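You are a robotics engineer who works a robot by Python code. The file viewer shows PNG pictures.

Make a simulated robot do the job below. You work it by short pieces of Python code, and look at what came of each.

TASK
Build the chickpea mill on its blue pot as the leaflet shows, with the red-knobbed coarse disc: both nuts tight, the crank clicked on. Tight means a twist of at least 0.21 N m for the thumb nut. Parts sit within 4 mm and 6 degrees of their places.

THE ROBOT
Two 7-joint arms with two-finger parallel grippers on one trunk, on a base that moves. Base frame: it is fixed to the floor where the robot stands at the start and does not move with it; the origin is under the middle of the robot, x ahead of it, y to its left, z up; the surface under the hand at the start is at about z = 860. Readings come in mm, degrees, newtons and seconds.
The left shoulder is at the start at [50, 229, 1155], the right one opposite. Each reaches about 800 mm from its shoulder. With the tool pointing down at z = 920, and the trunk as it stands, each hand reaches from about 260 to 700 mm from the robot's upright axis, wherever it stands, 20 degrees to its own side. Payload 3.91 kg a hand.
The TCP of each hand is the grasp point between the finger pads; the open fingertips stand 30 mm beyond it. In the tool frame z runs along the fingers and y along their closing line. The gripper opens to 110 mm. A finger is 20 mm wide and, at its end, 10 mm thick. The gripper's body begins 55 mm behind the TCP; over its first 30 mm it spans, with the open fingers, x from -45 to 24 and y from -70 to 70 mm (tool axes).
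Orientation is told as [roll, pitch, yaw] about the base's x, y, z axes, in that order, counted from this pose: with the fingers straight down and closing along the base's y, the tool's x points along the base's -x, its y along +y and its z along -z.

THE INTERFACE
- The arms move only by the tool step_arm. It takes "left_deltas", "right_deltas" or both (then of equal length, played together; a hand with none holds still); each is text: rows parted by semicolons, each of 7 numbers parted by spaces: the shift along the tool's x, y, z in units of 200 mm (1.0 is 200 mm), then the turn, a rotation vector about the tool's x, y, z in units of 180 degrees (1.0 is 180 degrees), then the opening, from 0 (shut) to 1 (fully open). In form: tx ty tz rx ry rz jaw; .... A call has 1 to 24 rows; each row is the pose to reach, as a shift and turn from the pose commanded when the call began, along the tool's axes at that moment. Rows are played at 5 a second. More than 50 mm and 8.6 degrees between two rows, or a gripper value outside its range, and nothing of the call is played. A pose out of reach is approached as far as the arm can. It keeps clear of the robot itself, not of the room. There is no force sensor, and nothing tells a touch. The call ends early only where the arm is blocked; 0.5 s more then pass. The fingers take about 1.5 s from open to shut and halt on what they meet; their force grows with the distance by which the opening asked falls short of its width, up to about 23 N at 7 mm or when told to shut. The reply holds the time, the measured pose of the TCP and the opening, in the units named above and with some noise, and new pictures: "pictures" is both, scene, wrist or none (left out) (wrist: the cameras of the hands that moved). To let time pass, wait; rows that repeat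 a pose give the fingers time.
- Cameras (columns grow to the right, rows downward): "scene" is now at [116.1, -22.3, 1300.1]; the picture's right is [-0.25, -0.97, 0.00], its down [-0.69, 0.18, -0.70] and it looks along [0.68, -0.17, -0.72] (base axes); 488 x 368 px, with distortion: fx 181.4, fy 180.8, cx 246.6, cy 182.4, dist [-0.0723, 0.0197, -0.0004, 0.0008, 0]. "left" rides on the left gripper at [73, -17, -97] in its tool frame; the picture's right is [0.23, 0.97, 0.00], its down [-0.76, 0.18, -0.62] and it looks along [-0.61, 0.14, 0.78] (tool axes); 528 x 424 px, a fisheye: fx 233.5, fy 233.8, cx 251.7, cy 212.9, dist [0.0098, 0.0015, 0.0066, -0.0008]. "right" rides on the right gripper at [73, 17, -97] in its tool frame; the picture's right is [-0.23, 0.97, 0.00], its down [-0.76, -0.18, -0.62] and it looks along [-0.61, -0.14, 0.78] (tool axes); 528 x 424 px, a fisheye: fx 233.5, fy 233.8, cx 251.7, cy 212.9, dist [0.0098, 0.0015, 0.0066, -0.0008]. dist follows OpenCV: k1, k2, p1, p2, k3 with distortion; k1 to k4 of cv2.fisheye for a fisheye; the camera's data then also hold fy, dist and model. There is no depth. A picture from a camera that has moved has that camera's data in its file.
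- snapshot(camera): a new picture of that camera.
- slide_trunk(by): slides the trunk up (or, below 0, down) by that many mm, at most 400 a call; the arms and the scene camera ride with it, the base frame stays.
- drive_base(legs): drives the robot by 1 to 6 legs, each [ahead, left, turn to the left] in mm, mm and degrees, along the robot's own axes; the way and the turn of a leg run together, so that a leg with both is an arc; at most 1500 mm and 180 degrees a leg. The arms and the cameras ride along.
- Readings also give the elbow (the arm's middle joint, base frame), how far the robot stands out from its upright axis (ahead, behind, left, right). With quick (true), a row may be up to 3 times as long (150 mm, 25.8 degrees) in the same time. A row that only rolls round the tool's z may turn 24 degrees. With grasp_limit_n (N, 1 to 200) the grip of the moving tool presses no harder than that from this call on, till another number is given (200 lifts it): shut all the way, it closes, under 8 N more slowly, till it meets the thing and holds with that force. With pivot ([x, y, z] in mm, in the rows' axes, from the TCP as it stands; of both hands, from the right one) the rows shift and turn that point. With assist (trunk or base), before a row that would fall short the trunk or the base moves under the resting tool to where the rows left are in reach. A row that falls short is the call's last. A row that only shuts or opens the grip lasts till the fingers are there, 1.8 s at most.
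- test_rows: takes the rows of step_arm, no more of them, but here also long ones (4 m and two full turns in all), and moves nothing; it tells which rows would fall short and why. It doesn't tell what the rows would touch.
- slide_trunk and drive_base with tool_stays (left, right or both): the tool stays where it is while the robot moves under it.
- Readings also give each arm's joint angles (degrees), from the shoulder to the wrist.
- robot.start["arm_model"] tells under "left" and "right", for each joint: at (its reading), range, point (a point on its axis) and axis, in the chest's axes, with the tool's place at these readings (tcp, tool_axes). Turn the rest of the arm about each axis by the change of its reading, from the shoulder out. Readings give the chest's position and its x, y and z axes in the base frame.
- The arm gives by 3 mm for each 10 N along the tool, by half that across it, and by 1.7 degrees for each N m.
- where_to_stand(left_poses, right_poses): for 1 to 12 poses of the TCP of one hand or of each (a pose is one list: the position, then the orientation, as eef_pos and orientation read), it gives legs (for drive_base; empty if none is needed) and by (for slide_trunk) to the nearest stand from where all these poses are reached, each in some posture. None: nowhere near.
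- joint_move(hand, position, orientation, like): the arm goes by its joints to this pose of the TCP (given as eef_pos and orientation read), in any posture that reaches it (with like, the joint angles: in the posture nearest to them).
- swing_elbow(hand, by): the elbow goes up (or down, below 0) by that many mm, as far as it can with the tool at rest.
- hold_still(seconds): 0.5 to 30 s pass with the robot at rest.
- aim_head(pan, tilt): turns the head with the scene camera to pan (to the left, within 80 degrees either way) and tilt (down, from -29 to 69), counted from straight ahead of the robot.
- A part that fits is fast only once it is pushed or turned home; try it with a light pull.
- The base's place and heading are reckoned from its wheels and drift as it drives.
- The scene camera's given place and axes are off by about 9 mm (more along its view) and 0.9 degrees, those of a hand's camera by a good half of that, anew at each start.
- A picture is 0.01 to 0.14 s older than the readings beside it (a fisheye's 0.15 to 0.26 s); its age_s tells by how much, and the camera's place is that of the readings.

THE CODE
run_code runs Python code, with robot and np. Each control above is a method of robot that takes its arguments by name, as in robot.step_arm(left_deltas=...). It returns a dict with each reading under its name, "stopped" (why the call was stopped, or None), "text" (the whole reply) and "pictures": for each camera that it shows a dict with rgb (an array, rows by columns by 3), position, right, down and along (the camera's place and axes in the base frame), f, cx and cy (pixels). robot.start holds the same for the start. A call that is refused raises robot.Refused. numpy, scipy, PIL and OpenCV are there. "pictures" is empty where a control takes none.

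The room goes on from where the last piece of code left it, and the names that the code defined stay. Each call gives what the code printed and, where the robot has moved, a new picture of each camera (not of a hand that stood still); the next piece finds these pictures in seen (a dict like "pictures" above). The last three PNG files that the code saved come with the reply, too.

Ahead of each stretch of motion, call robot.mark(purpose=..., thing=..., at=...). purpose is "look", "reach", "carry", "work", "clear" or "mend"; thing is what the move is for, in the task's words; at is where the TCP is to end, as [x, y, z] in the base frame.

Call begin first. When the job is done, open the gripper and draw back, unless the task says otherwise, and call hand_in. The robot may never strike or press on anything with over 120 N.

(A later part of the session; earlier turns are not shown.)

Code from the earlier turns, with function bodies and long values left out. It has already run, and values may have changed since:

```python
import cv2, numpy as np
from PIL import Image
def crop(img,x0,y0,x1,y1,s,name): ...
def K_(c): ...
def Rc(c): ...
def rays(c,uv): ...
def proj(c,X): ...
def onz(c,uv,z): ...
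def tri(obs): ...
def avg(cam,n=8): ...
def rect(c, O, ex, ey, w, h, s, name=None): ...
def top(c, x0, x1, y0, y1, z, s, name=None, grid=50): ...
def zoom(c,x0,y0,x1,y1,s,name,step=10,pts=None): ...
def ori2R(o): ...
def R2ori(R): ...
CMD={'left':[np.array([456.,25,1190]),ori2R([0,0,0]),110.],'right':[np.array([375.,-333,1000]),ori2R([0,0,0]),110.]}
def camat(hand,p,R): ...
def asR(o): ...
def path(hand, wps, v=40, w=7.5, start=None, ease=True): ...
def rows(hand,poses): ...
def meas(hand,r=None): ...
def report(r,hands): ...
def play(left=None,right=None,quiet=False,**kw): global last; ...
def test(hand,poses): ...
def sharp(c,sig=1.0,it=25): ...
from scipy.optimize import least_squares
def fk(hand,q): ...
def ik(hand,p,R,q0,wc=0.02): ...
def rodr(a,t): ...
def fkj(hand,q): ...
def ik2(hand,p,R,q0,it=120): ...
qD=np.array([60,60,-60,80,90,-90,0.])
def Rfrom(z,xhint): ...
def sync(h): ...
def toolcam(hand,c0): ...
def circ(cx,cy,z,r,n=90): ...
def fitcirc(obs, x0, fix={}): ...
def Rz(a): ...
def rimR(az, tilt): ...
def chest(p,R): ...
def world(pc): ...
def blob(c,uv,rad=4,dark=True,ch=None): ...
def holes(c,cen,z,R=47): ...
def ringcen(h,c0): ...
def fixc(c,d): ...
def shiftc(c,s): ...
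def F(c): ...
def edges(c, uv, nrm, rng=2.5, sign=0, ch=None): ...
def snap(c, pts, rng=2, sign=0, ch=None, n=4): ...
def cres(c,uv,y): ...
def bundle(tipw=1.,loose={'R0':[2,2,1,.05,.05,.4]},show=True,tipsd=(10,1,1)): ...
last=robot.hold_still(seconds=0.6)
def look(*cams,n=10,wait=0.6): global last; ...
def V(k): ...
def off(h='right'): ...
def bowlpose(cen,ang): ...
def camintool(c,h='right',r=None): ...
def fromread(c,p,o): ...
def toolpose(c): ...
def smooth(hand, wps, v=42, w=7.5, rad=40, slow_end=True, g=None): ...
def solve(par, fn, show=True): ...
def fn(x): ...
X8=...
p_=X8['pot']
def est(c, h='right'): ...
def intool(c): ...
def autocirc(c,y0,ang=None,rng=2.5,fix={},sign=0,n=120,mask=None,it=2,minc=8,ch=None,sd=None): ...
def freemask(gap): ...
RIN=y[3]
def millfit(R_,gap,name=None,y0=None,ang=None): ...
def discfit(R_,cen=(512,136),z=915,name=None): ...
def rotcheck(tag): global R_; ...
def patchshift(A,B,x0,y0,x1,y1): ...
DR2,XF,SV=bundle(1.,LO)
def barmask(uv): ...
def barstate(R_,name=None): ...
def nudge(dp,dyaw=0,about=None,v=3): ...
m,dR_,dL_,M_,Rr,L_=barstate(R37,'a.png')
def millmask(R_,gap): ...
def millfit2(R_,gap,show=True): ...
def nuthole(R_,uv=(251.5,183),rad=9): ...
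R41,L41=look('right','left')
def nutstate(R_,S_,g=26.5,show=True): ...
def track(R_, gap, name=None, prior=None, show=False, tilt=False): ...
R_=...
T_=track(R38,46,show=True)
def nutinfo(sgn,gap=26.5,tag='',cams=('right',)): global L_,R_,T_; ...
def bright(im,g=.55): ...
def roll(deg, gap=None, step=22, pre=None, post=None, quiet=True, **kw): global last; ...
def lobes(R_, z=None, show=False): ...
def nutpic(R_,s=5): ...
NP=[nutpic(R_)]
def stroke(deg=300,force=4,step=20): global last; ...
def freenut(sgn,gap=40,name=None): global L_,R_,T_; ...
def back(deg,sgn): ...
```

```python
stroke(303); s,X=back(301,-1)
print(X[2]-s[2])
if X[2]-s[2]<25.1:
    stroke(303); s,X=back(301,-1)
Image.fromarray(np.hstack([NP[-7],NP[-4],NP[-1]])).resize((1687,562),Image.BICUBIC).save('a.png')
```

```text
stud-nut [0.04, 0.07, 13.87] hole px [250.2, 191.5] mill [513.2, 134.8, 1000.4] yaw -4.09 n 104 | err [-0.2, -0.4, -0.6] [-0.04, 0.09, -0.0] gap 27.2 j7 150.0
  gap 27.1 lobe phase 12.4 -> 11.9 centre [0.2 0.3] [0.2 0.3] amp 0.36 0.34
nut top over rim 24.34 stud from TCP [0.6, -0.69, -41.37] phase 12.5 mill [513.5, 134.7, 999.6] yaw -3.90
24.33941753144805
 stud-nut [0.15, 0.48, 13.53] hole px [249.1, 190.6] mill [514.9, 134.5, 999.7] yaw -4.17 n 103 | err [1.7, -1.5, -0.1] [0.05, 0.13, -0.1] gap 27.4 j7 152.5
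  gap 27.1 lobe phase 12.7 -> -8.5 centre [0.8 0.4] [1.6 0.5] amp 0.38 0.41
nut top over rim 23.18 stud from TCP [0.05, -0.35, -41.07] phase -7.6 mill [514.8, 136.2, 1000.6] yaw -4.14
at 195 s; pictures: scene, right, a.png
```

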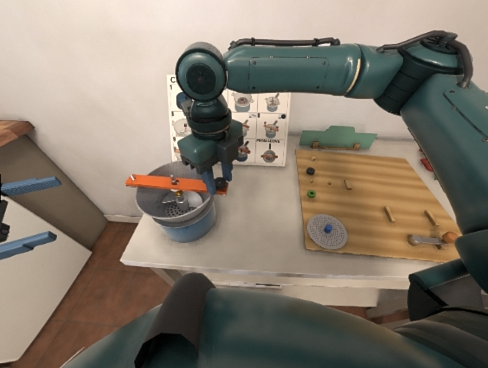

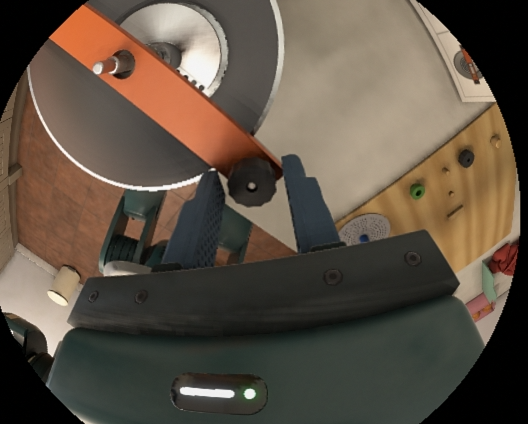

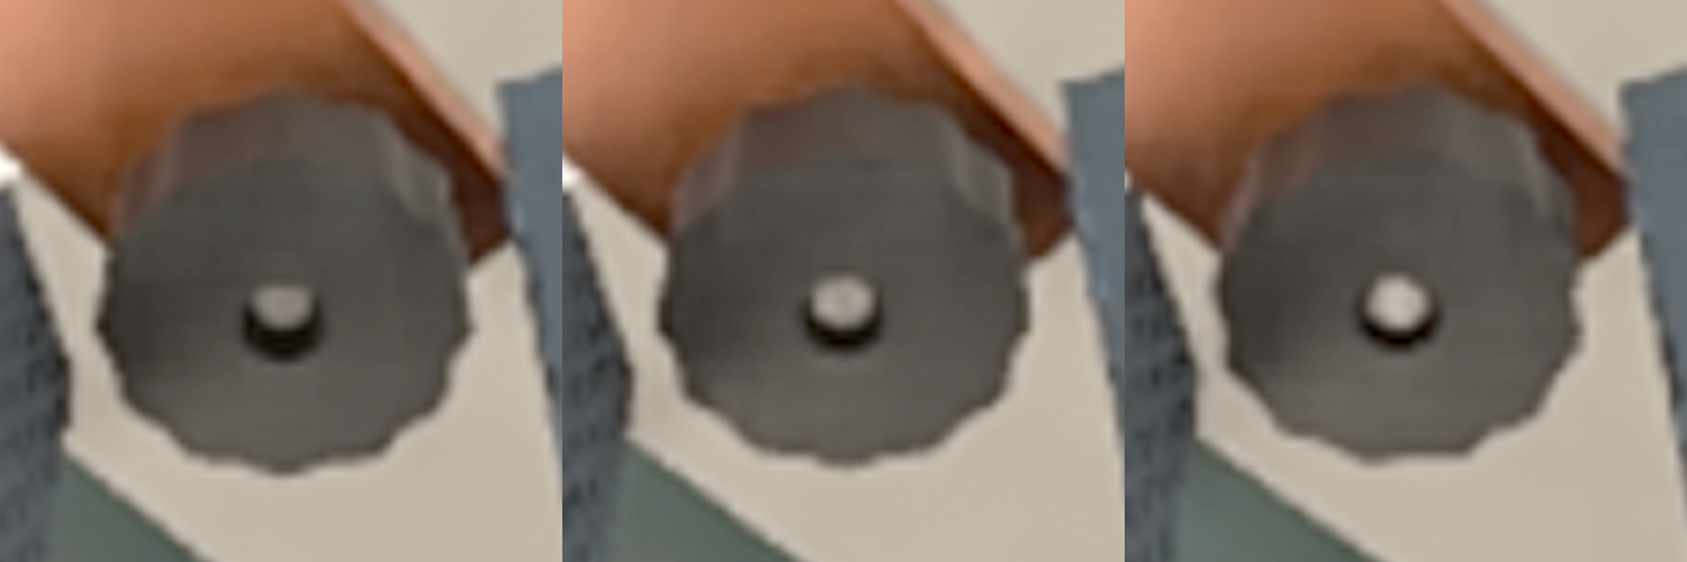

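```python
NUTA=CMD['right'][0].copy(); MILL=np.array([514.3,135.3,1000.2])
p0=CMD['right'][0].copy(); pn=np.array([709.8,-237.5,901.]); Rn=ori2R([0,0,170])
pl=smooth('right',[(p0+[0,0,38],None,42),([600,-100,1060],ori2R([0,0,200]),44),(pn+[-8,10,75],Rn,46),(pn+[0,0,32],Rn,46)],v=45,w=8,rad=22)
print([a[0].round().tolist() for a in pl[:4]])
r=test('right',pl); assert 'every row' in r['text']
robot.mark(purpose='reach',thing='second thumb nut',at=list(pn))
play(right=pl)
R50,L50,S50=look('right','left','scene'); report(last,['right']); c=F(R50); print(est(R50)-CMD['right'][0])
b=blob(R50,proj(c,XF['nutB'])[0],7.5); nB=onz(c,[b],884.3)[0]; print(nB)
zoom(R50,200,110,310,220,6,'a.png',10,b)
ov=np.r_[circ(*MILL,90.55),circ(MILL[0],MILL[1],MILL[2]-52.1,79.4),circ(p_[0],p_[1],864,74.6)]
zoom(L50,175,75,325,225,7,'b.png',10,proj(fixc(L50,X8['dL']),ov))
```

```text
[[506.0, 30.0, 1065.0], [524.0, 6.0, 1075.0], [546.0, -25.0, 1071.0], [568.0, -56.0, 1066.0]]
every row is in reach
right pos [ 710.1 -235.8  932.8] ori [  0.   0. 170.] gap 45.6 err [ 0.3  1.7 -0.2] [0. 0. 0.] j [  92.    53.6  -99.8   83.4   92.1  -82.  -124.8] t 197.2
right pos [ 710.8 -234.7  933.5] ori [  0.    0.1 170. ] gap 45.6 err [1.  2.8 0.5] [-0.  -0.1  0. ] j [  92.    53.5  -99.8   83.4   92.1  -82.  -124.7] t 197.8
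[1.3 3.3 0.6]
[ 710.4 -236.9  884.3]
at 198 s; pictures: scene, right, a.png, b.png
```

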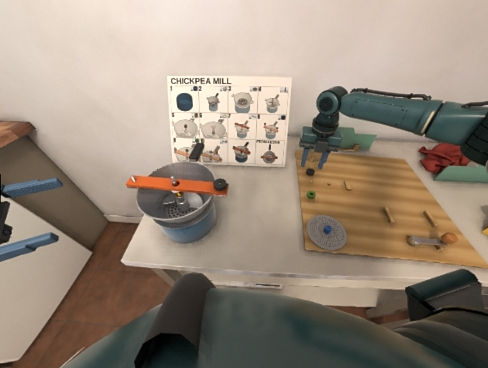

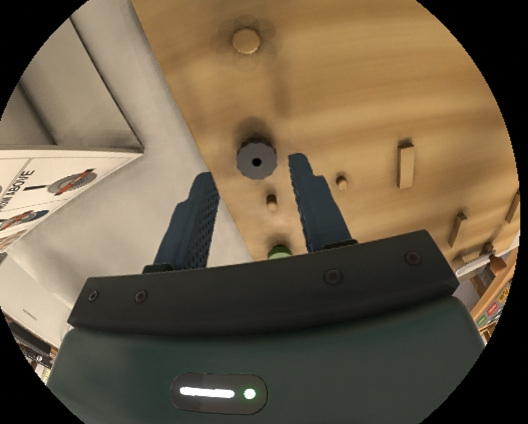

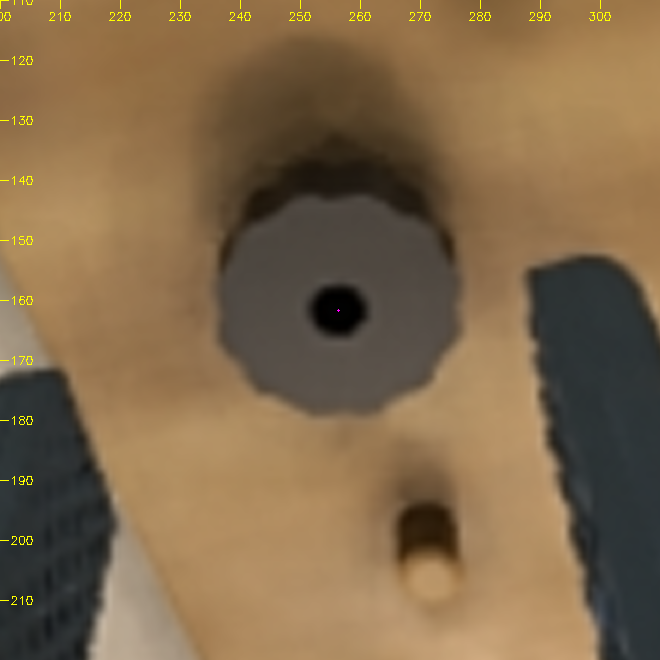

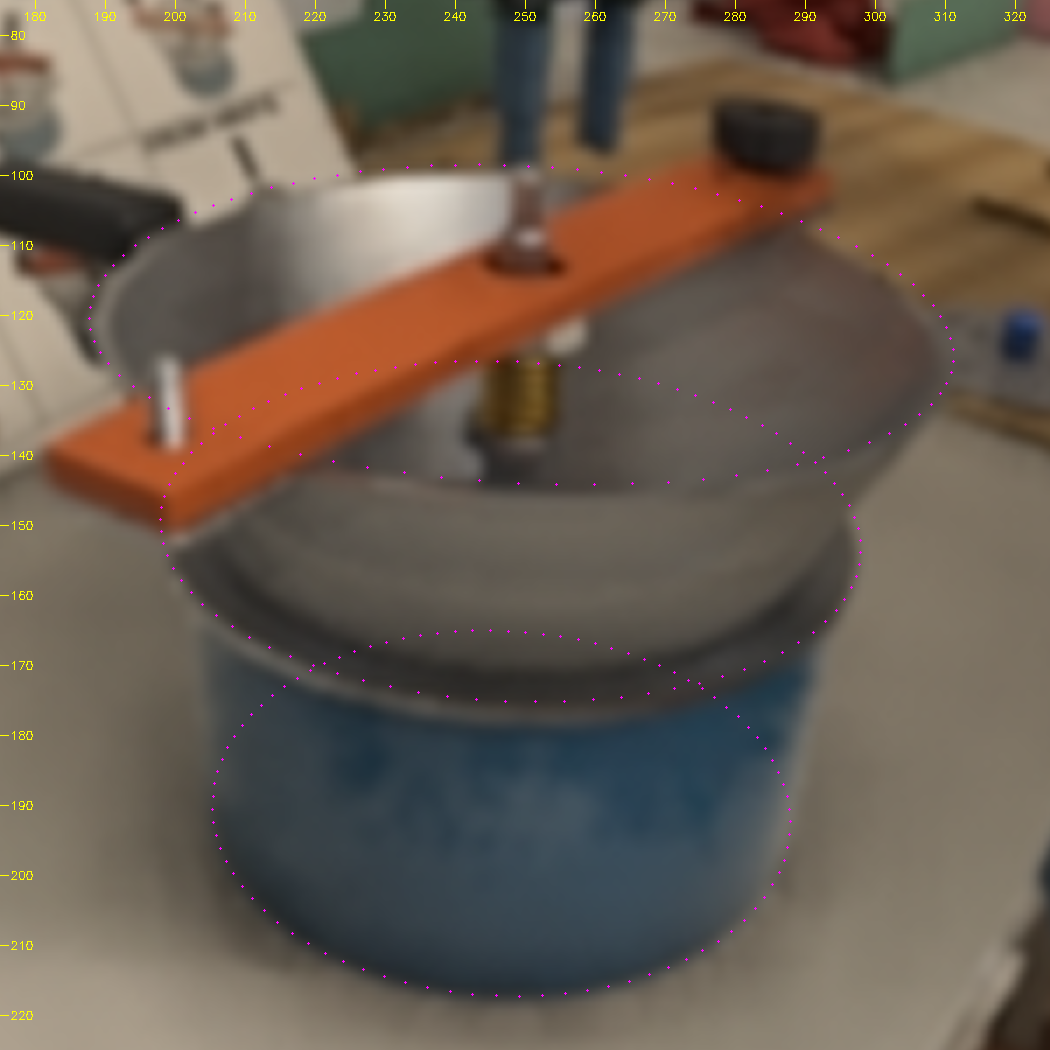

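```python
d=np.r_[nB[:2],901.3]-est(R50); p0=CMD['right'][0].copy(); print(d)
play(right=path('right',[(p0+d*[.7,.6,.6],None,42,12),(p0+d*[.7,.6,1],None,40,6),(None,None,0)]),grasp_limit_n=200)
R51=look('right'); report(last,['right']); ct=intool(R51); pt,Rt=toolpose(R51); a=Rt.T@(nB-pt); print(a)
b=nuthole(R51,[251.3,187.5]); relN=onz(ct,[b],a[2])[0]+[0,0,16.4]; print(b,relN,lobes(R51,a[2]))
YN=205; Rn2=ori2R([0,0,YN]); SL=np.array([7.2,103.6,21.])
tg=MILL+SL+[0,0,26]-Rn2@relN; print(tg); p0=CMD['right'][0].copy()
pl=smooth('right',[(p0+[0,0,60],None,None),([610,-20,1088],ori2R([0,0,190]),None),([tg[0],tg[1],1088],Rn2,None),(tg,Rn2,None)],v=44,w=8,rad=30)
r=test('right',pl)
q,e,mg,el=ik2('right',*chest(tg-[0,0,40],Rn2),qD); print(q,e,mg,world(el))
```

```text
[ -0.7  -2.7 -32.3]
right pos [ 708.5 -238.9  900.5] ori [  0.   0. 170.] gap 26.9 err [-0.8  0.2 -0.2] [0. 0. 0.] j [  88.2   53.3 -100.3   82.4   90.4  -78.3 -125.3] t 199.5
right pos [ 708.5 -239.   900.5] ori [  0.   0. 170.] gap 26.9 err [-0.8  0.1 -0.2] [0. 0. 0.] j [  88.2   53.3 -100.3   82.4   90.4  -78.3 -125.3] t 200.1
[ 0.8 -1.3 15.5]
[251.4 188.7] [-0.2  0.2 31.9] (array([-0.4,  0.1]), np.float64(-4.430887235370757), np.float64(0.35022249465684135))
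[ 521.6  239.1 1079.1]
every row is in reach
[  99.3  -21.5  -89.7   44.8   98.3  -93.9 -122.8] 4.118294200823726e-13 1.5261142344504393 [ 461.5  -54.5 1205.6]
at 200 s; pictures: scene, right
```

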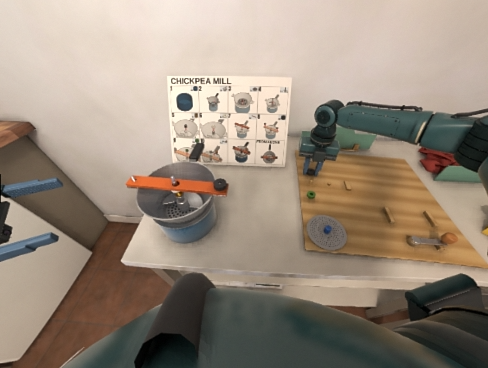

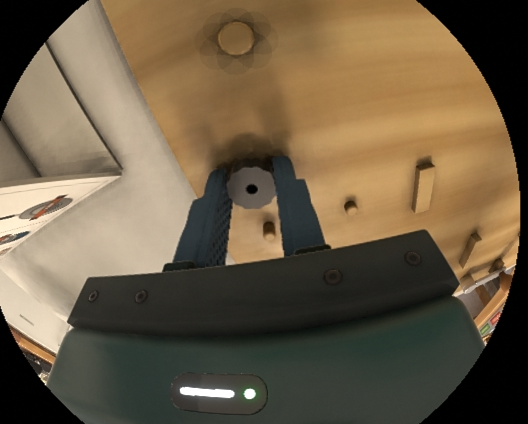

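```python
p0,Ra=CMD['right'][0],CMD['right'][1]
def row(p,deg): return ' '.join('%.5f'%x for x in [*(Ra.T@(p-p0)/200),0,0,deg/180,0])
s=[row(p0+[0,0,100],0),row(np.array([610,-20,1088]),-20),row(tg+[0,0,8],-35),row(tg-[0,0,39],-35)]+[row(tg-[0,0,39],a) for a in (25,85,145,205,230,160,90,20,-40,-65)]
print(robot.test_rows(right_deltas='; '.join(s))['text'])
for dx,dy in ((0,0),(3,3),(-3,3)):
    print(ik2('right',*chest(tg-[0,0,40]+[dx,dy,0],Rn2),qD)[:3])
print(robot.where_to_stand(right_poses=[[521,239,1040,0,0,0],[521,245,1040,0,0,60]])['text'])
```

```text
every row is in reach
(array([  99.3,  -21.5,  -89.7,   44.8,   98.3,  -93.9, -122.8]), np.float64(4.118294200823726e-13), np.float64(1.5261142344504393))
(array([  99. ,  -22.6,  -89.3,   42.4,   97.7,  -94.3, -124.1]), np.float64(3.0425347660615774e-13), np.float64(0.411025613764874))
(array([  99.3,  -22.2,  -89.6,   44.2,   98.2,  -94. , -122.7]), np.float64(1.823186282093656e-13), np.float64(0.8118255758687702))
legs: [[0.0, 75.0, 0.0], [0.0, 0.0, 15.0]]
by: 0.0
at 200 s; pictures: scene
```

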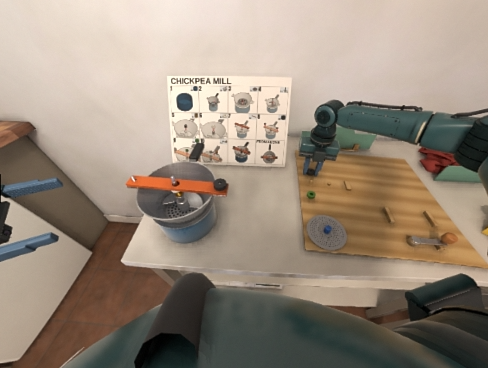

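```python
robot.mark(purpose='carry',thing='second thumb nut',at=list(tg-[0,0,36]))
pl=smooth('right',[(p0+[0,0,60],None,None),([600,-120,1088],ori2R([0,0,182]),None)],v=44,w=8,rad=30)
play(right=pl,quiet=True)
last=robot.drive_base(legs=[[0,25,8]]); last=robot.hold_still(seconds=.6); print(last['text'])
R52=avg('right',6); L52=avg('left',8); S52=avg('scene',8); CMD['right'][0]=est(R52); CMD['right'][1]=ori2R([0,0,last['right_orientation'][2]]); sync('left')
print(ik2('right',*chest(tg-[0,0,40],Rn2),qD)[:3])
```

```text
clock: 203.9
left_eef_pos: [327.1, 398.4, 1049.9]
left_orientation: [-59.2, 78.4, 69.0]
left_finger_gap: 110.2
left_joint angles: [73.1, 95.3, -91.6, 109.7, -1.3, 59.6, -117.3]
left_elbow: [-67.4, 484.1, 1164.3]
right_eef_pos: [596.3, -26.1, 1085.1]
right_orientation: [0.1, 0.2, -170.0]
right_finger_gap: 26.9
right_joint angles: [108.3, 45.8, -92.5, 103.2, 104.7, -97.4, -108.1]
right_elbow: [533.9, -316.3, 1232.4]
trunk travel left (down, up): [-381.0, 122.0]
robot x, y, heading: [111.4, -26.0, 23.8]
stands out: [537.0, 295.0, 593.0, 499.0]
chest position: [111.8, -27.8, 1161.4]
chest axes: [[0.9146, 0.4043, 0.0], [-0.4043, 0.9146, 0.0], [0.0, 0.0, 1.0]]
head pan, tilt: [-14.5, 45.7]
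(array([ 100.7,   -3. ,  -92.8,   65.3,  101.1,  -91.4, -112.9]), np.float64(5.332143664971517e-13), np.float64(19.98102862310953))
at 204 s; pictures: scene, right, left
```

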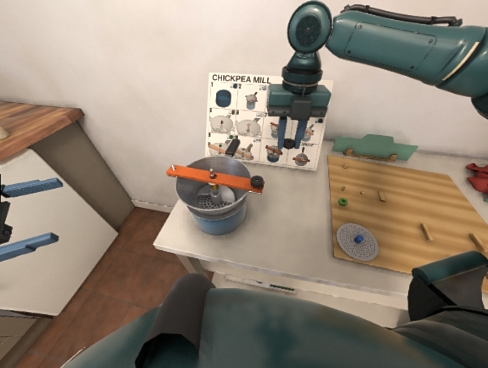

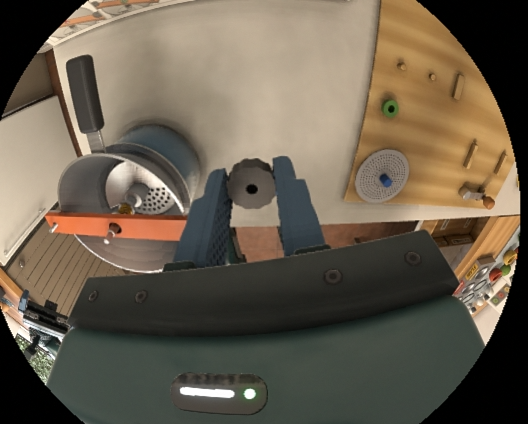

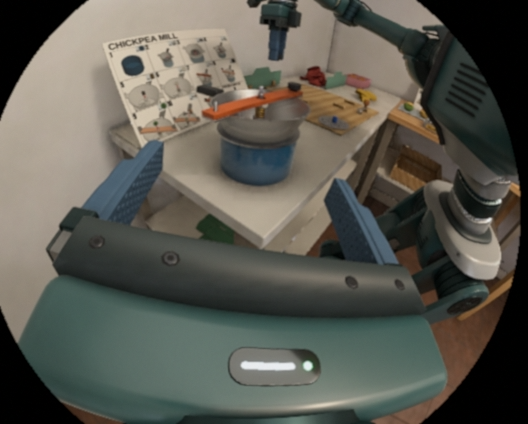

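```python
CMD['right'][0]=np.array([596.4,-27.5,1087.5]); CMD['right'][1]=ori2R([0,0,190.2])
T_=track(R52,26.9,show=True); MILL=T_['m']+T_['pt']; print(MILL); MILL[2]=1000.2; BARYAW=T_['th']
YN=215; Rn2=ori2R([0,0,YN]); tg=MILL+T_['dirs'][1]*103.8+[0,0,21+27]-Rn2@relN
pl=smooth('right',[([tg[0],tg[1],1087.5],Rn2,None),(tg,Rn2,None)],v=40,w=8,rad=16); r=test('right',pl); assert 'every row' in r['text']
play(right=pl)
d=nutinfo(1,26.9,cams=('right','left')); nrm,al=T_['dirs']; s=T_['m']+al*103.8-nrm*.15
zoom(R_,200,110,310,220,9,'a.png',10,proj(T_['c'],np.r_[circ(*(s+[0,0,21]),3,12),circ(*(s+[0,0,7]),4,12)]))
track(R_,26.9,'b.png',show=True);
```

```text
rim rel [-82.66, 162.03, -86.63] 113 0.09 bar off -0.24 yaw -4.08 dw 0.34 [35, 38] res 0.13 abs [513.2, 136.0, 999.2]
[513.2 136.  999.2]
every row is in reach
right pos [ 520.   239.5 1077.4] ori [   0.2    0.  -145.2] gap 26.9 err [-0.7 -0.3 -2.7] [-0.2 -0.1 -0.2] j [ 104.8   -3.8  -90.9   62.7  103.8  -95.2 -123.8] t 206.7
 stud-nut [1.12, 0.18, -22.81] hole px [251.4, 188.7] mill [515.0, 138.0, 1001.7] yaw -4.15 n 103 | err [-0.8, -0.3, -2.8] [-0.16, -0.11, -0.2] gap 26.9 j7 -123.8
rim rel [-6.31, -103.61, -75.68] 103 0.27 bar off 0.14 yaw -4.15 dw -0.54 [50, 10] res 0.24 abs [515.0, 138.0, 1001.7]
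at 207 s; pictures: scene, right, a.png, b.png
```

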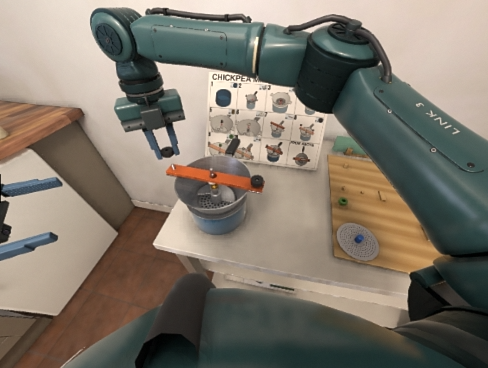

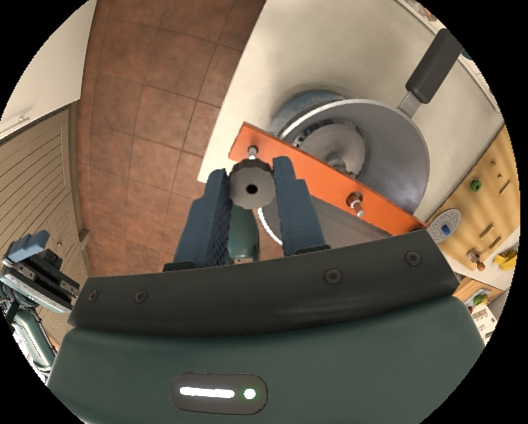

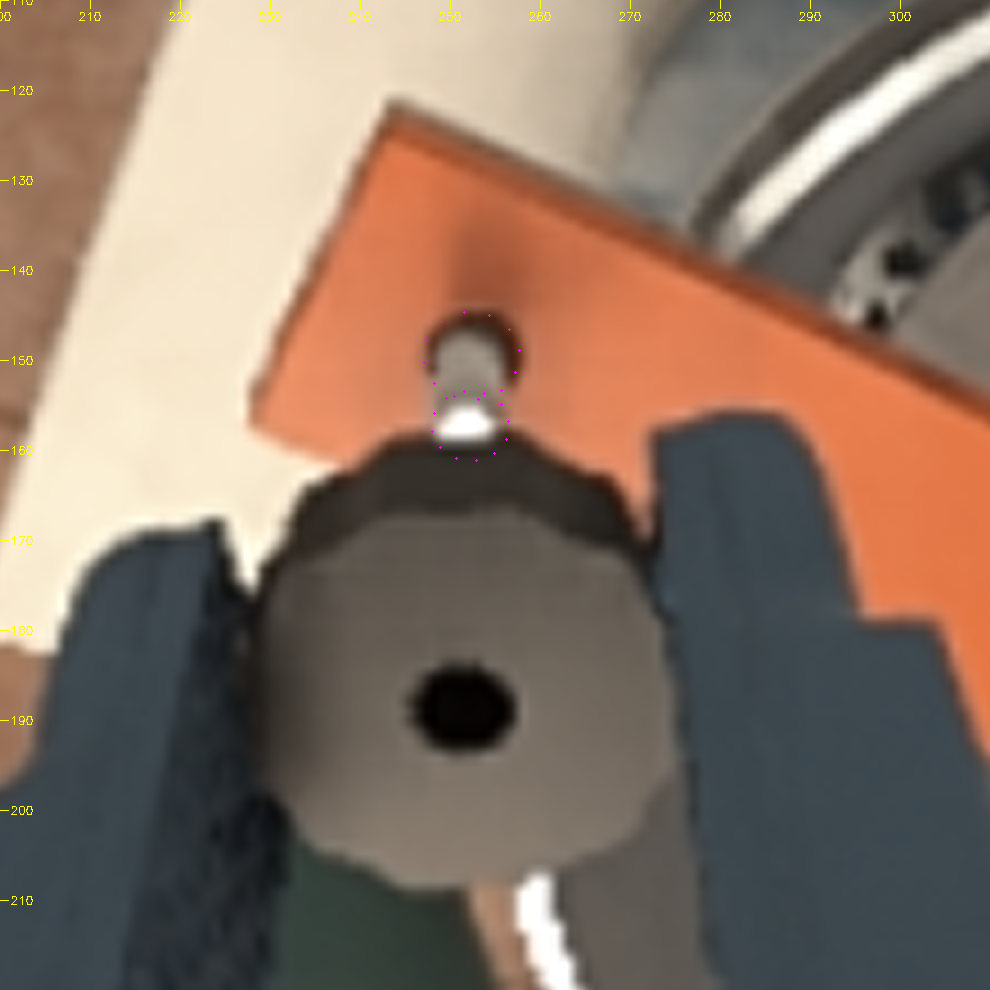

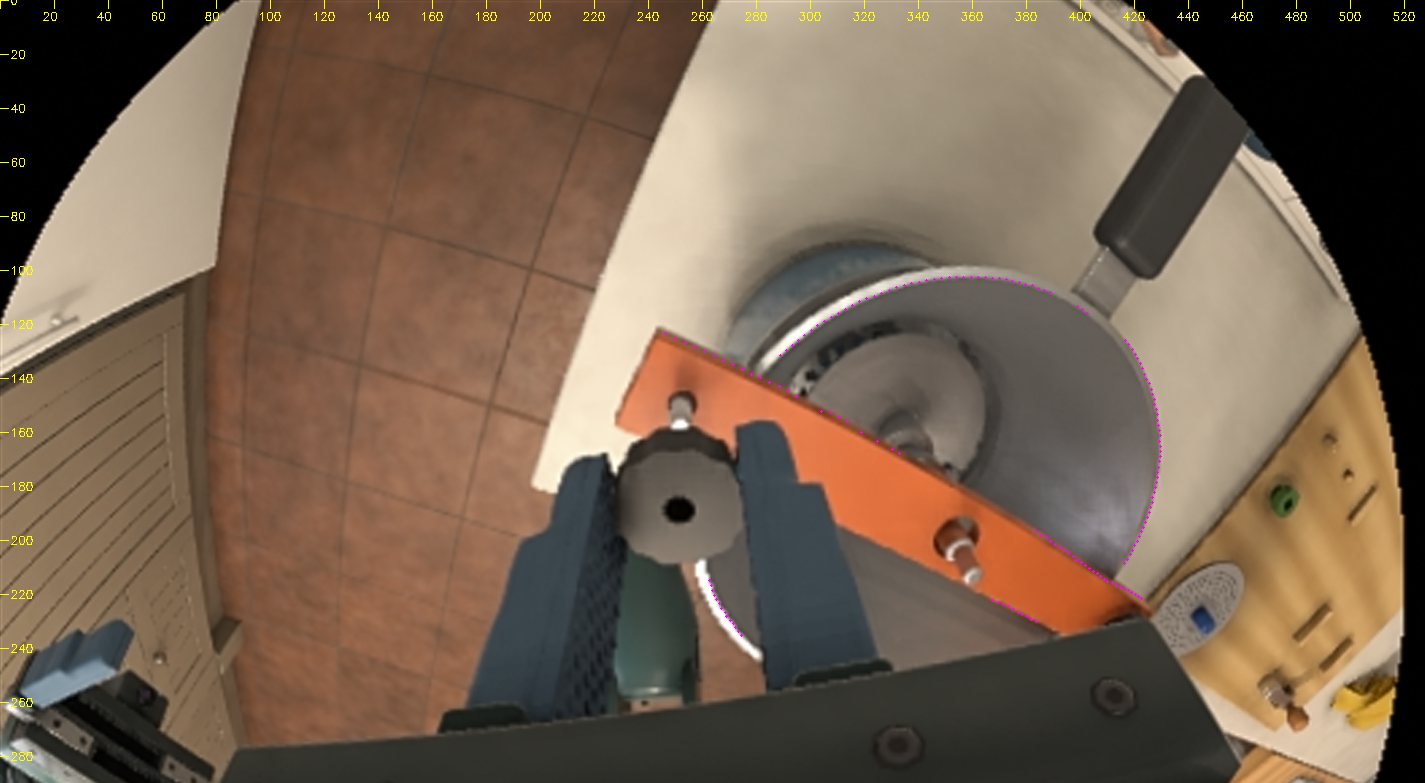

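```python
_auto=autocirc
def rimfit(c,m0,mask):
    m=np.array(m0,float)
    for it in range(4):
        a=np.linspace(0,2*np.pi,240,endpoint=False); v=np.c_[np.cos(a),np.sin(a),0*a]; pts=[]
        for r_,sg in ((RIN,1),(90.55,0)):
            Q=m+v*r_; uv=proj(c,Q); t=proj(c,Q+np.c_[-v[:,1],v[:,0],0*a]*.1)-uv; t/=np.linalg.norm(t,axis=1)[:,None]
            nr=np.c_[t[:,1],-t[:,0]]; nr*=np.sign(((proj(c,Q+v*.1)-uv)*nr).sum(1))[:,None]
            if r_>88 and it<2: continue
            e,g,ok=edges(c,uv,nr,(4,2,1.25,1.0)[it],sg); ok&=(g>5)&(uv[:,1]>3)&(np.hypot(uv[:,0]-251.7,uv[:,1]-212.9)<258)&mask(uv)
            if r_>88: ok&=(v[:,:2]@((Q-c['position'])[:,:2].T)).diagonal()>0   # far side only: there the top's outer edge is the outline
            pts.append(e[ok])
        E=np.vstack(pts)
        def f(x):
            a_,b_=cres(c,E,[*x,RIN]),cres(c,E,[*x,90.55]); return np.where(np.abs(a_)<np.abs(b_)+(.7 if it==0 else 0),a_,b_)
        s=least_squares(f,m,loss='cauchy',f_scale=.25); m=s.x
    return m,E,np.median(np.abs(s.fun))
def autocirc(c,y0,ang=None,rng=2.5,fix={},sign=0,n=120,mask=None,**kw):
    if fix=={3:RIN} and mask is not None:
        m,E,r=rimfit(c,y0[:3],mask); return np.r_[m,RIN],E,r
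    return _auto(c,y0,ang,rng,fix,sign,n,mask,**kw)
MILL=np.array([514.6,137.3,1000.2])
T_=track(R_,26.9,'b.png',show=True); nrm,al=T_['dirs']; s=T_['m']+al*103.8-nrm*.15
print(s+[0,0,21]-T_['Ru']@relN)
sv=onz(T_['c'],[[251.7,157.7]],T_['m'][2]+21)[0]; print('seen',sv-T_['Ru']@relN,(sv-T_['m'])@nrm,(sv-T_['m'])@al)
```

```text
rim rel [-6.17, -103.52, -75.63] 109 0.21 bar off 0.00 yaw -4.15 dw -0.56 [51, 10] res 0.26 abs [515.1, 138.1, 1001.7]
[  1.3   0.3 -22.8]
seen [  0.7   0.4 -22.8] -0.6843165774014295 103.92106575862165
at 207 s; pictures: b.png
```

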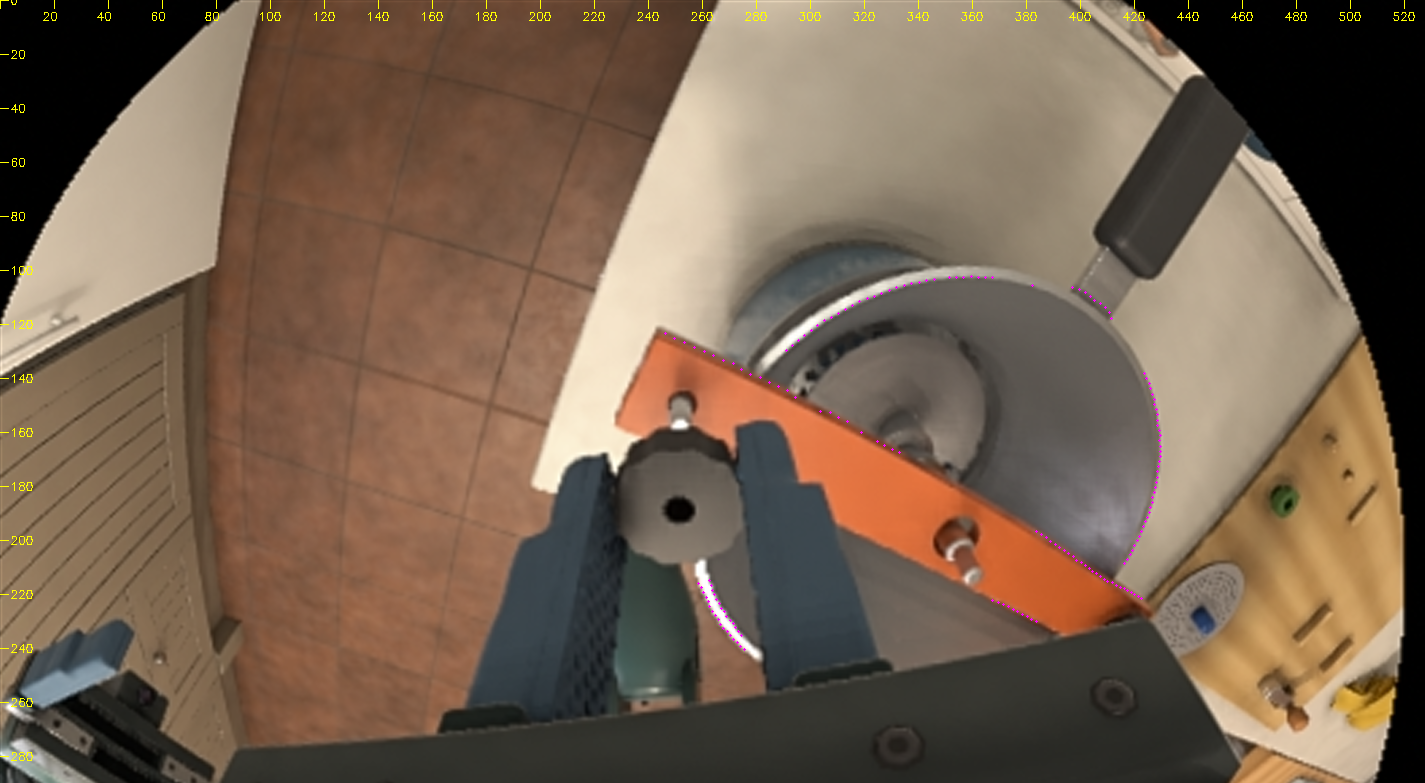

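```python
c=T_['c']; m1=T_['m']
zoom(R_,380,95,445,225,8,'a.png',10,proj(c,np.r_[circ(*m1,RIN,180),circ(*m1,90.55,180)]))
def rimfit(c,m0,mask):
    best=None
    a=np.linspace(0,2*np.pi,240,endpoint=False); v=np.c_[np.cos(a),np.sin(a),0*a]
    def grab(m,r_,rng,sg):
        Q=m+v*r_; uv=proj(c,Q); t=proj(c,Q+np.c_[-v[:,1],v[:,0],0*a]*.1)-uv; t/=np.linalg.norm(t,axis=1)[:,None]
        nr=np.c_[t[:,1],-t[:,0]]; nr*=np.sign(((proj(c,Q+v*.1)-uv)*nr).sum(1))[:,None]
        e,g,ok=edges(c,uv,nr,rng,sg); ok&=(g>5)&(uv[:,1]>3)&(np.hypot(uv[:,0]-251.7,uv[:,1]-212.9)<258)&mask(uv); return e[ok]
    def fit(E,m):
        def f(x):
            a_,b_=cres(c,E,[*x,RIN]),cres(c,E,[*x,90.55]); return np.where(np.abs(a_)<np.abs(b_),a_,b_)
        return least_squares(f,m,loss='cauchy',f_scale=.25)
    E=grab(np.array(m0,float),RIN+.8,5,1)
    s0=least_squares(lambda x:cres(c,E,[*x,RIN]),m0,loss='cauchy',f_scale=.5).x; d=s0-c['position']; d/=np.linalg.norm(d); h=np.r_[d[:2],0]
    S=[fit(E,s0+d*k+h*j) for k in (0,2,4) for j in (0,-2)]; s=min(S,key=lambda s:s.cost)
    E=grab(s.x,RIN+.8,2.75,1); s=fit(E,s.x)
    return s.x,E,np.median(np.abs(s.fun))
T_=track(R_,26.9,show=True); nrm,al=T_['dirs']; s=T_['m']+al*103.8-nrm*.15; m1=T_['m']
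print(s+[0,0,21]-T_['Ru']@relN)
sv=onz(T_['c'],[[251.7,157.7]],T_['m'][2]+21)[0]; print('seen',sv-T_['Ru']@relN,(sv-T_['m'])@nrm,(sv-T_['m'])@al)
zoom(R_,380,95,445,225,8,'b.png',10,proj(c,np.r_[circ(*m1,RIN,180),circ(*m1,90.55,180)]))
```

```text
rim rel [-7.67, -103.73, -78.86] 109 0.13 bar off 0.27 yaw -4.15 dw -0.25 [55, 11] res 0.25 abs [513.6, 137.9, 998.5]
[ -0.2   0.1 -26. ]
seen [ -0.7  -0.1 -26. ] -0.5710163848388261 103.6100435423664
at 207 s; pictures: a.png, b.png
```

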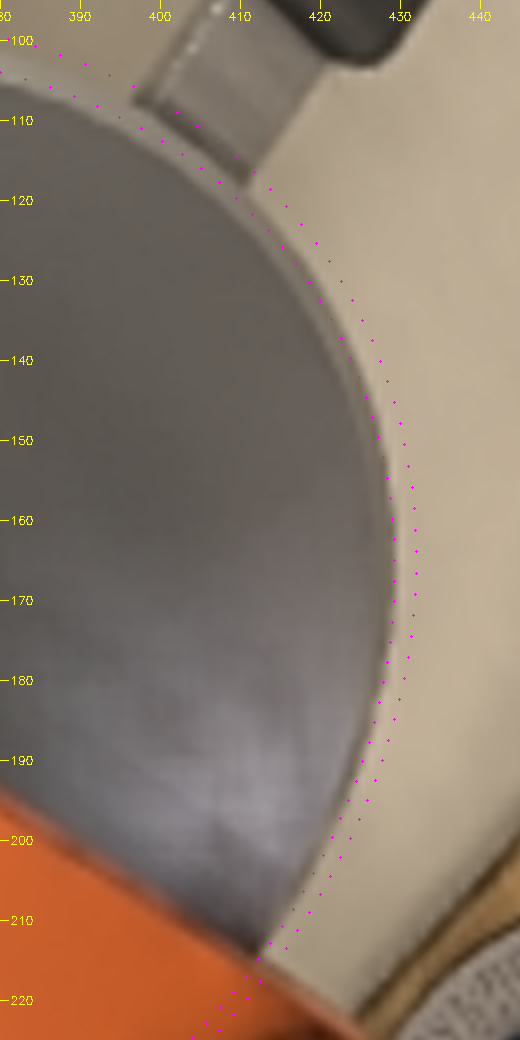

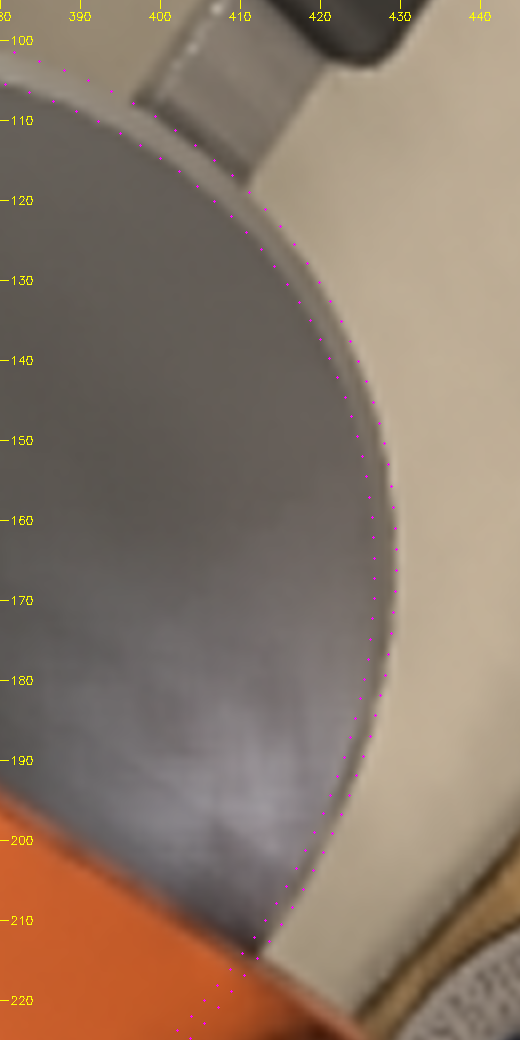

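```python
MILL=np.array([513.8,137.3,999.5])
play(right=path('right',[(CMD['right'][0]+[-.2,0,-18],None,None,9),(CMD['right'][0]+[-.2,0,-23.5],None,None,3)]),quiet=True)
d=nutinfo(1,26.9); print(d+[-.4,0,0])
```

```text
stud-nut [0.36, -0.88, -2.96] hole px [251.4, 188.7] mill [515.3, 137.3, 999.2] yaw -4.27 n 110 | err [0.8, 1.1, -2.1] [-0.16, -0.11, -0.2] gap 26.9 j7 -123.1
[-0.  -0.9 -3. ]
at 209 s; pictures: scene, right
```

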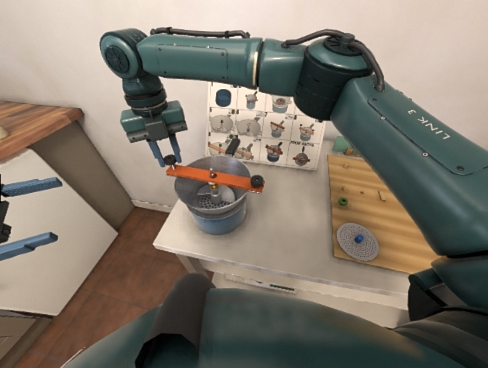

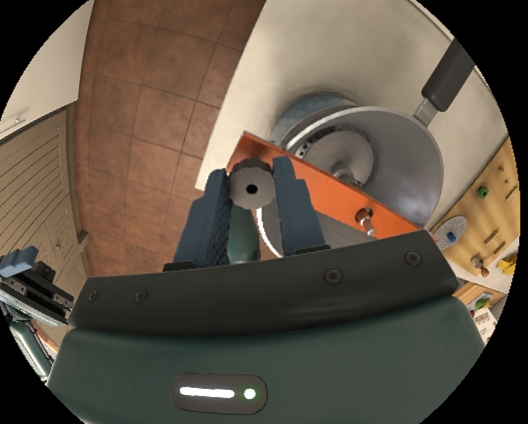

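```python
play(right=path('right',[(CMD['right'][0]+[0,-.6,-1.5],None,None,2),(CMD['right'][0]+[0,-.6,-7.5],None,None,2)]),quiet=True)
d=nutinfo(1,26.9)
if d[2]>3:
    play(right=nudge([0,0,-(11.0-d[2])],v=2),quiet=True)
    d=nutinfo(1,26.9)
print(CMD['right'][0])
```

```text
stud-nut [0.3, -0.53, 4.92] hole px [251.4, 188.7] mill [514.1, 137.3, 1000.4] yaw -4.05 n 104 | err [0.2, 1.3, -1.6] [-0.16, -0.11, -0.2] gap 26.9 j7 -122.7
 stud-nut [0.2, 0.12, 9.6] hole px [251.5, 188.6] mill [515.2, 137.5, 999.8] yaw -3.99 n 93 | err [0.4, 1.0, -0.3] [-0.11, -0.2, -0.2] gap 26.9 j7 -122.6
[ 520.5  239.2 1043. ]
at 213 s; pictures: scene, right
```

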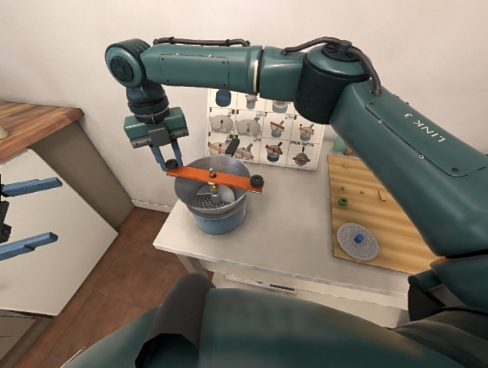

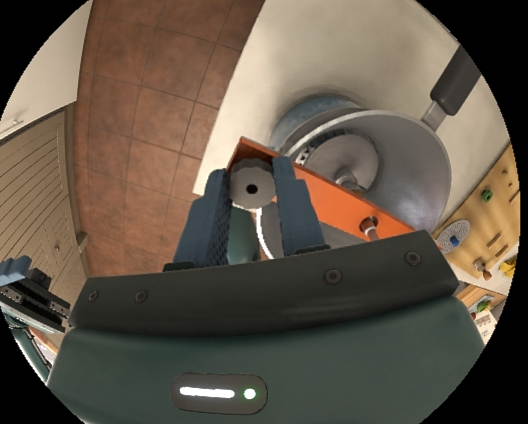

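```python
robot.mark(purpose='work',thing='second thumb nut',at=list(CMD['right'][0]))
roll(275,dry=True)
roll(275,step=19,quiet=False)
d=nutinfo(1,26.9); print(lobes(R_),np.array(last['right_joint angles']))
NP=[nutpic(R_)]
s,X=back(300,1); report(last,['right'])
Image.fromarray(np.hstack(NP)).save('a.png')
```

```text
every row is in reach
right pos [ 521.7  239.2 1041.8] ori [  0.   -0.3 -60.2] gap 26.9 err [ 1.2  0.  -1.2] [-0.3 -0.1 -0.2] j [ 115.4   -6.8 -115.6   65.1  125.5  -77.7  146.1] t 216.0
 stud-nut [0.7, 1.67, 12.53] hole px [251.3, 189.2] mill [513.7, 138.1, 1001.6] yaw -4.71 n 51 | err [1.3, 0.0, -1.2] [-0.25, -0.37, -0.1] gap 26.9 j7 146.1
(array([0. , 0.2]), np.float64(-5.400142595953813), np.float64(0.33059195540038344)) [ 115.4   -6.8 -115.5   65.1  125.5  -77.7  146.1]
nut top over rim 26.98 stud from TCP [0.78, 0.45, -42.02] phase -5.4 mill [515.1, 138.2, 999.8] yaw -4.58
right pos [ 521.3  239.  1041.9] ori [   0.     0.  -120.1] gap 37.9 err [ 0.8 -0.2 -1.1] [ 0.   0.  -0.1] j [ 100.2   -3.   -91.6   65.4  100.1  -92.3 -147.6] t 220.8
at 221 s; pictures: scene, right, a.png
```

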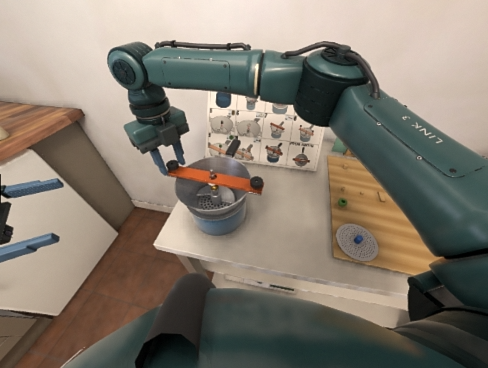

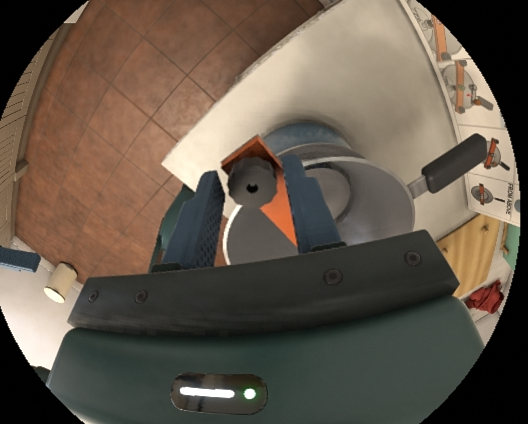

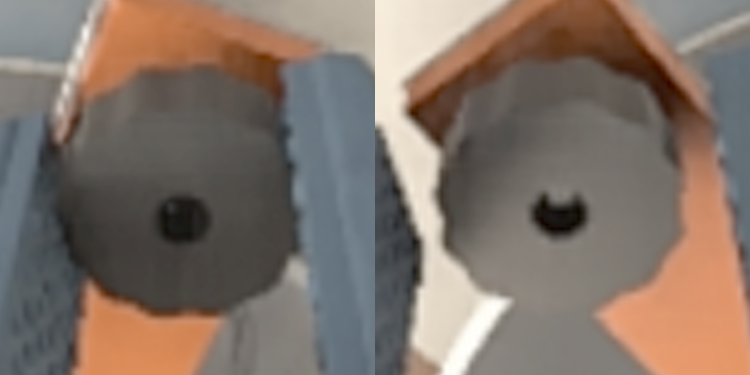

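```python
def stroke(deg=300,force=4,step=20):
    global last,R_
    last=robot.step_arm(right_deltas='0 0 0 0 0 0 0',grasp_limit_n=force); CMD['right'][2]=0
    A=avg('right',6); g0=last['right_finger_gap']
    roll(deg,step=step)
    R_=look('right',n=6,wait=.5); a,b=lobes(A),lobes(R_)
    print('  gap',g0,last['right_finger_gap'],'lobe phase %.1f -> %.1f'%(a[1],b[1]),'centre',a[0].round(1),b[0].round(1),'amp %.2f %.2f'%(a[2],b[2]),'err',(meas('right')[0]-CMD['right'][0]).round(1),'j7',last['right_joint angles'][6])
NP=[]
for i in range(3):
    stroke(300); s,X=back(300,1)
    if abs(T_['th']+4.3)>1.5 or np.hypot(*s[:2])>2.5: print('check'); break
Image.fromarray(np.hstack(NP)).save('a.png')
```

```text
gap 27.5 27.0 lobe phase -5.7 -> 13.9 centre [0.5 0.2] [-0.7  0.2] amp 0.36 0.38 err [ 0.8 -0.4 -1.3] j7 146.5
nut top over rim 26.92 stud from TCP [0.22, -0.41, -41.11] phase 13.6 mill [513.1, 135.5, 999.9] yaw -4.77
  gap 27.0 27.5 lobe phase 13.9 -> 10.6 centre [-0.7  0.2] [0.1 0.3] amp 0.39 0.33 err [ 0.2  0.9 -1.9] j7 146.6
nut top over rim 25.29 stud from TCP [-1.12, -0.06, -39.95] phase 11.5 mill [513.6, 135.8, 1000.2] yaw -4.35
  gap 27.0 26.9 lobe phase 11.1 -> 11.6 centre [-0.9 -0.1] [-0.2  0.4] amp 0.39 0.38 err [ 1.4 -0.1 -3.1] j7 146.7
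nut top over rim 25.13 stud from TCP [2.87, 0.02, -41.52] phase 11.5 mill [513.0, 136.9, 1000.7] yaw -5.75
check
at 250 s; pictures: scene, a.png
```

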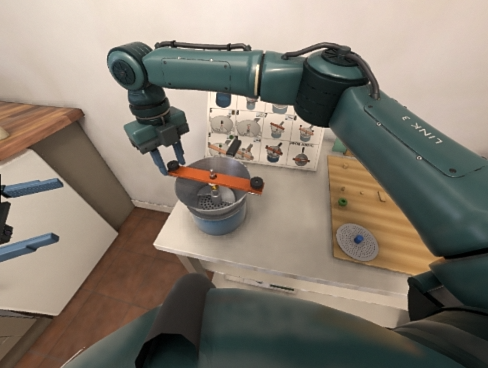

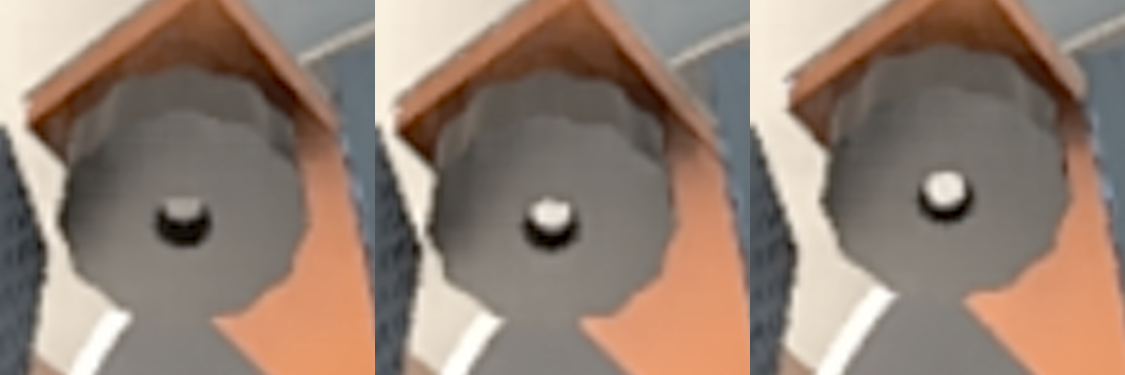

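```python
def pshift(A,B,x0,y0,x1,y1):
    a=cv2.cvtColor(A['rgb'],cv2.COLOR_RGB2GRAY).astype(np.float32); b=cv2.cvtColor(B['rgb'],cv2.COLOR_RGB2GRAY).astype(np.float32)
    s=8; t=cv2.resize(a[y0:y1,x0:x1],None,fx=s,fy=s,interpolation=cv2.INTER_CUBIC); w=cv2.resize(b[y0-5:y1+5,x0-5:x1+5],None,fx=s,fy=s,interpolation=cv2.INTER_CUBIC)
    r=cv2.matchTemplate(w,t,cv2.TM_CCOEFF_NORMED); j=np.unravel_index(r.argmax(),r.shape); return [j[1]/s-5,j[0]/s-5,round(float(r.max()),2)]
def millmoved(L_):
    print('nutA',pshift(L52,L_,286,82,306,98),'middle',pshift(L52,L_,252,90,270,120),'pot',pshift(L52,L_,218,160,298,186),'table',pshift(L52,L_,245,232,285,250))
millmoved(L_); report(last,['right'])
print(lobes(R_,T_['m'][2]*-1-24.3))
Image.fromarray(np.hstack([zoom(L52,190,70,320,190,5,None),zoom(L_,190,70,320,190,5,None)])).save('a.png')
track(R_,38,'b.png',show=True);
```

```text
nutA [np.float64(1.0), np.float64(0.25), 0.99] middle [np.float64(0.25), np.float64(0.125), 0.98] pot [np.float64(-0.25), np.float64(0.0), 1.0] table [np.float64(-0.125), np.float64(-0.25), 0.99]
right pos [ 520.6  239.4 1040.5] ori [   0.2    0.2 -120.2] gap 38.2 err [ 0.1  0.2 -2.5] [ 0.1 -0.3 -0.2] j [  99.9   -2.8  -91.2   65.8   99.5  -92.6 -147.1] t 249.6
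(array([0.7, 1.9]), np.float64(11.139045305637085), np.float64(0.38027423644081165))
rim rel [-7.39, -103.27, -41.52] 74 0.12 bar off -0.06 yaw -5.75 dw 0.08 [5, 11] res 0.10 abs [513.0, 136.9, 1000.7]
at 250 s; pictures: a.png, b.png
```

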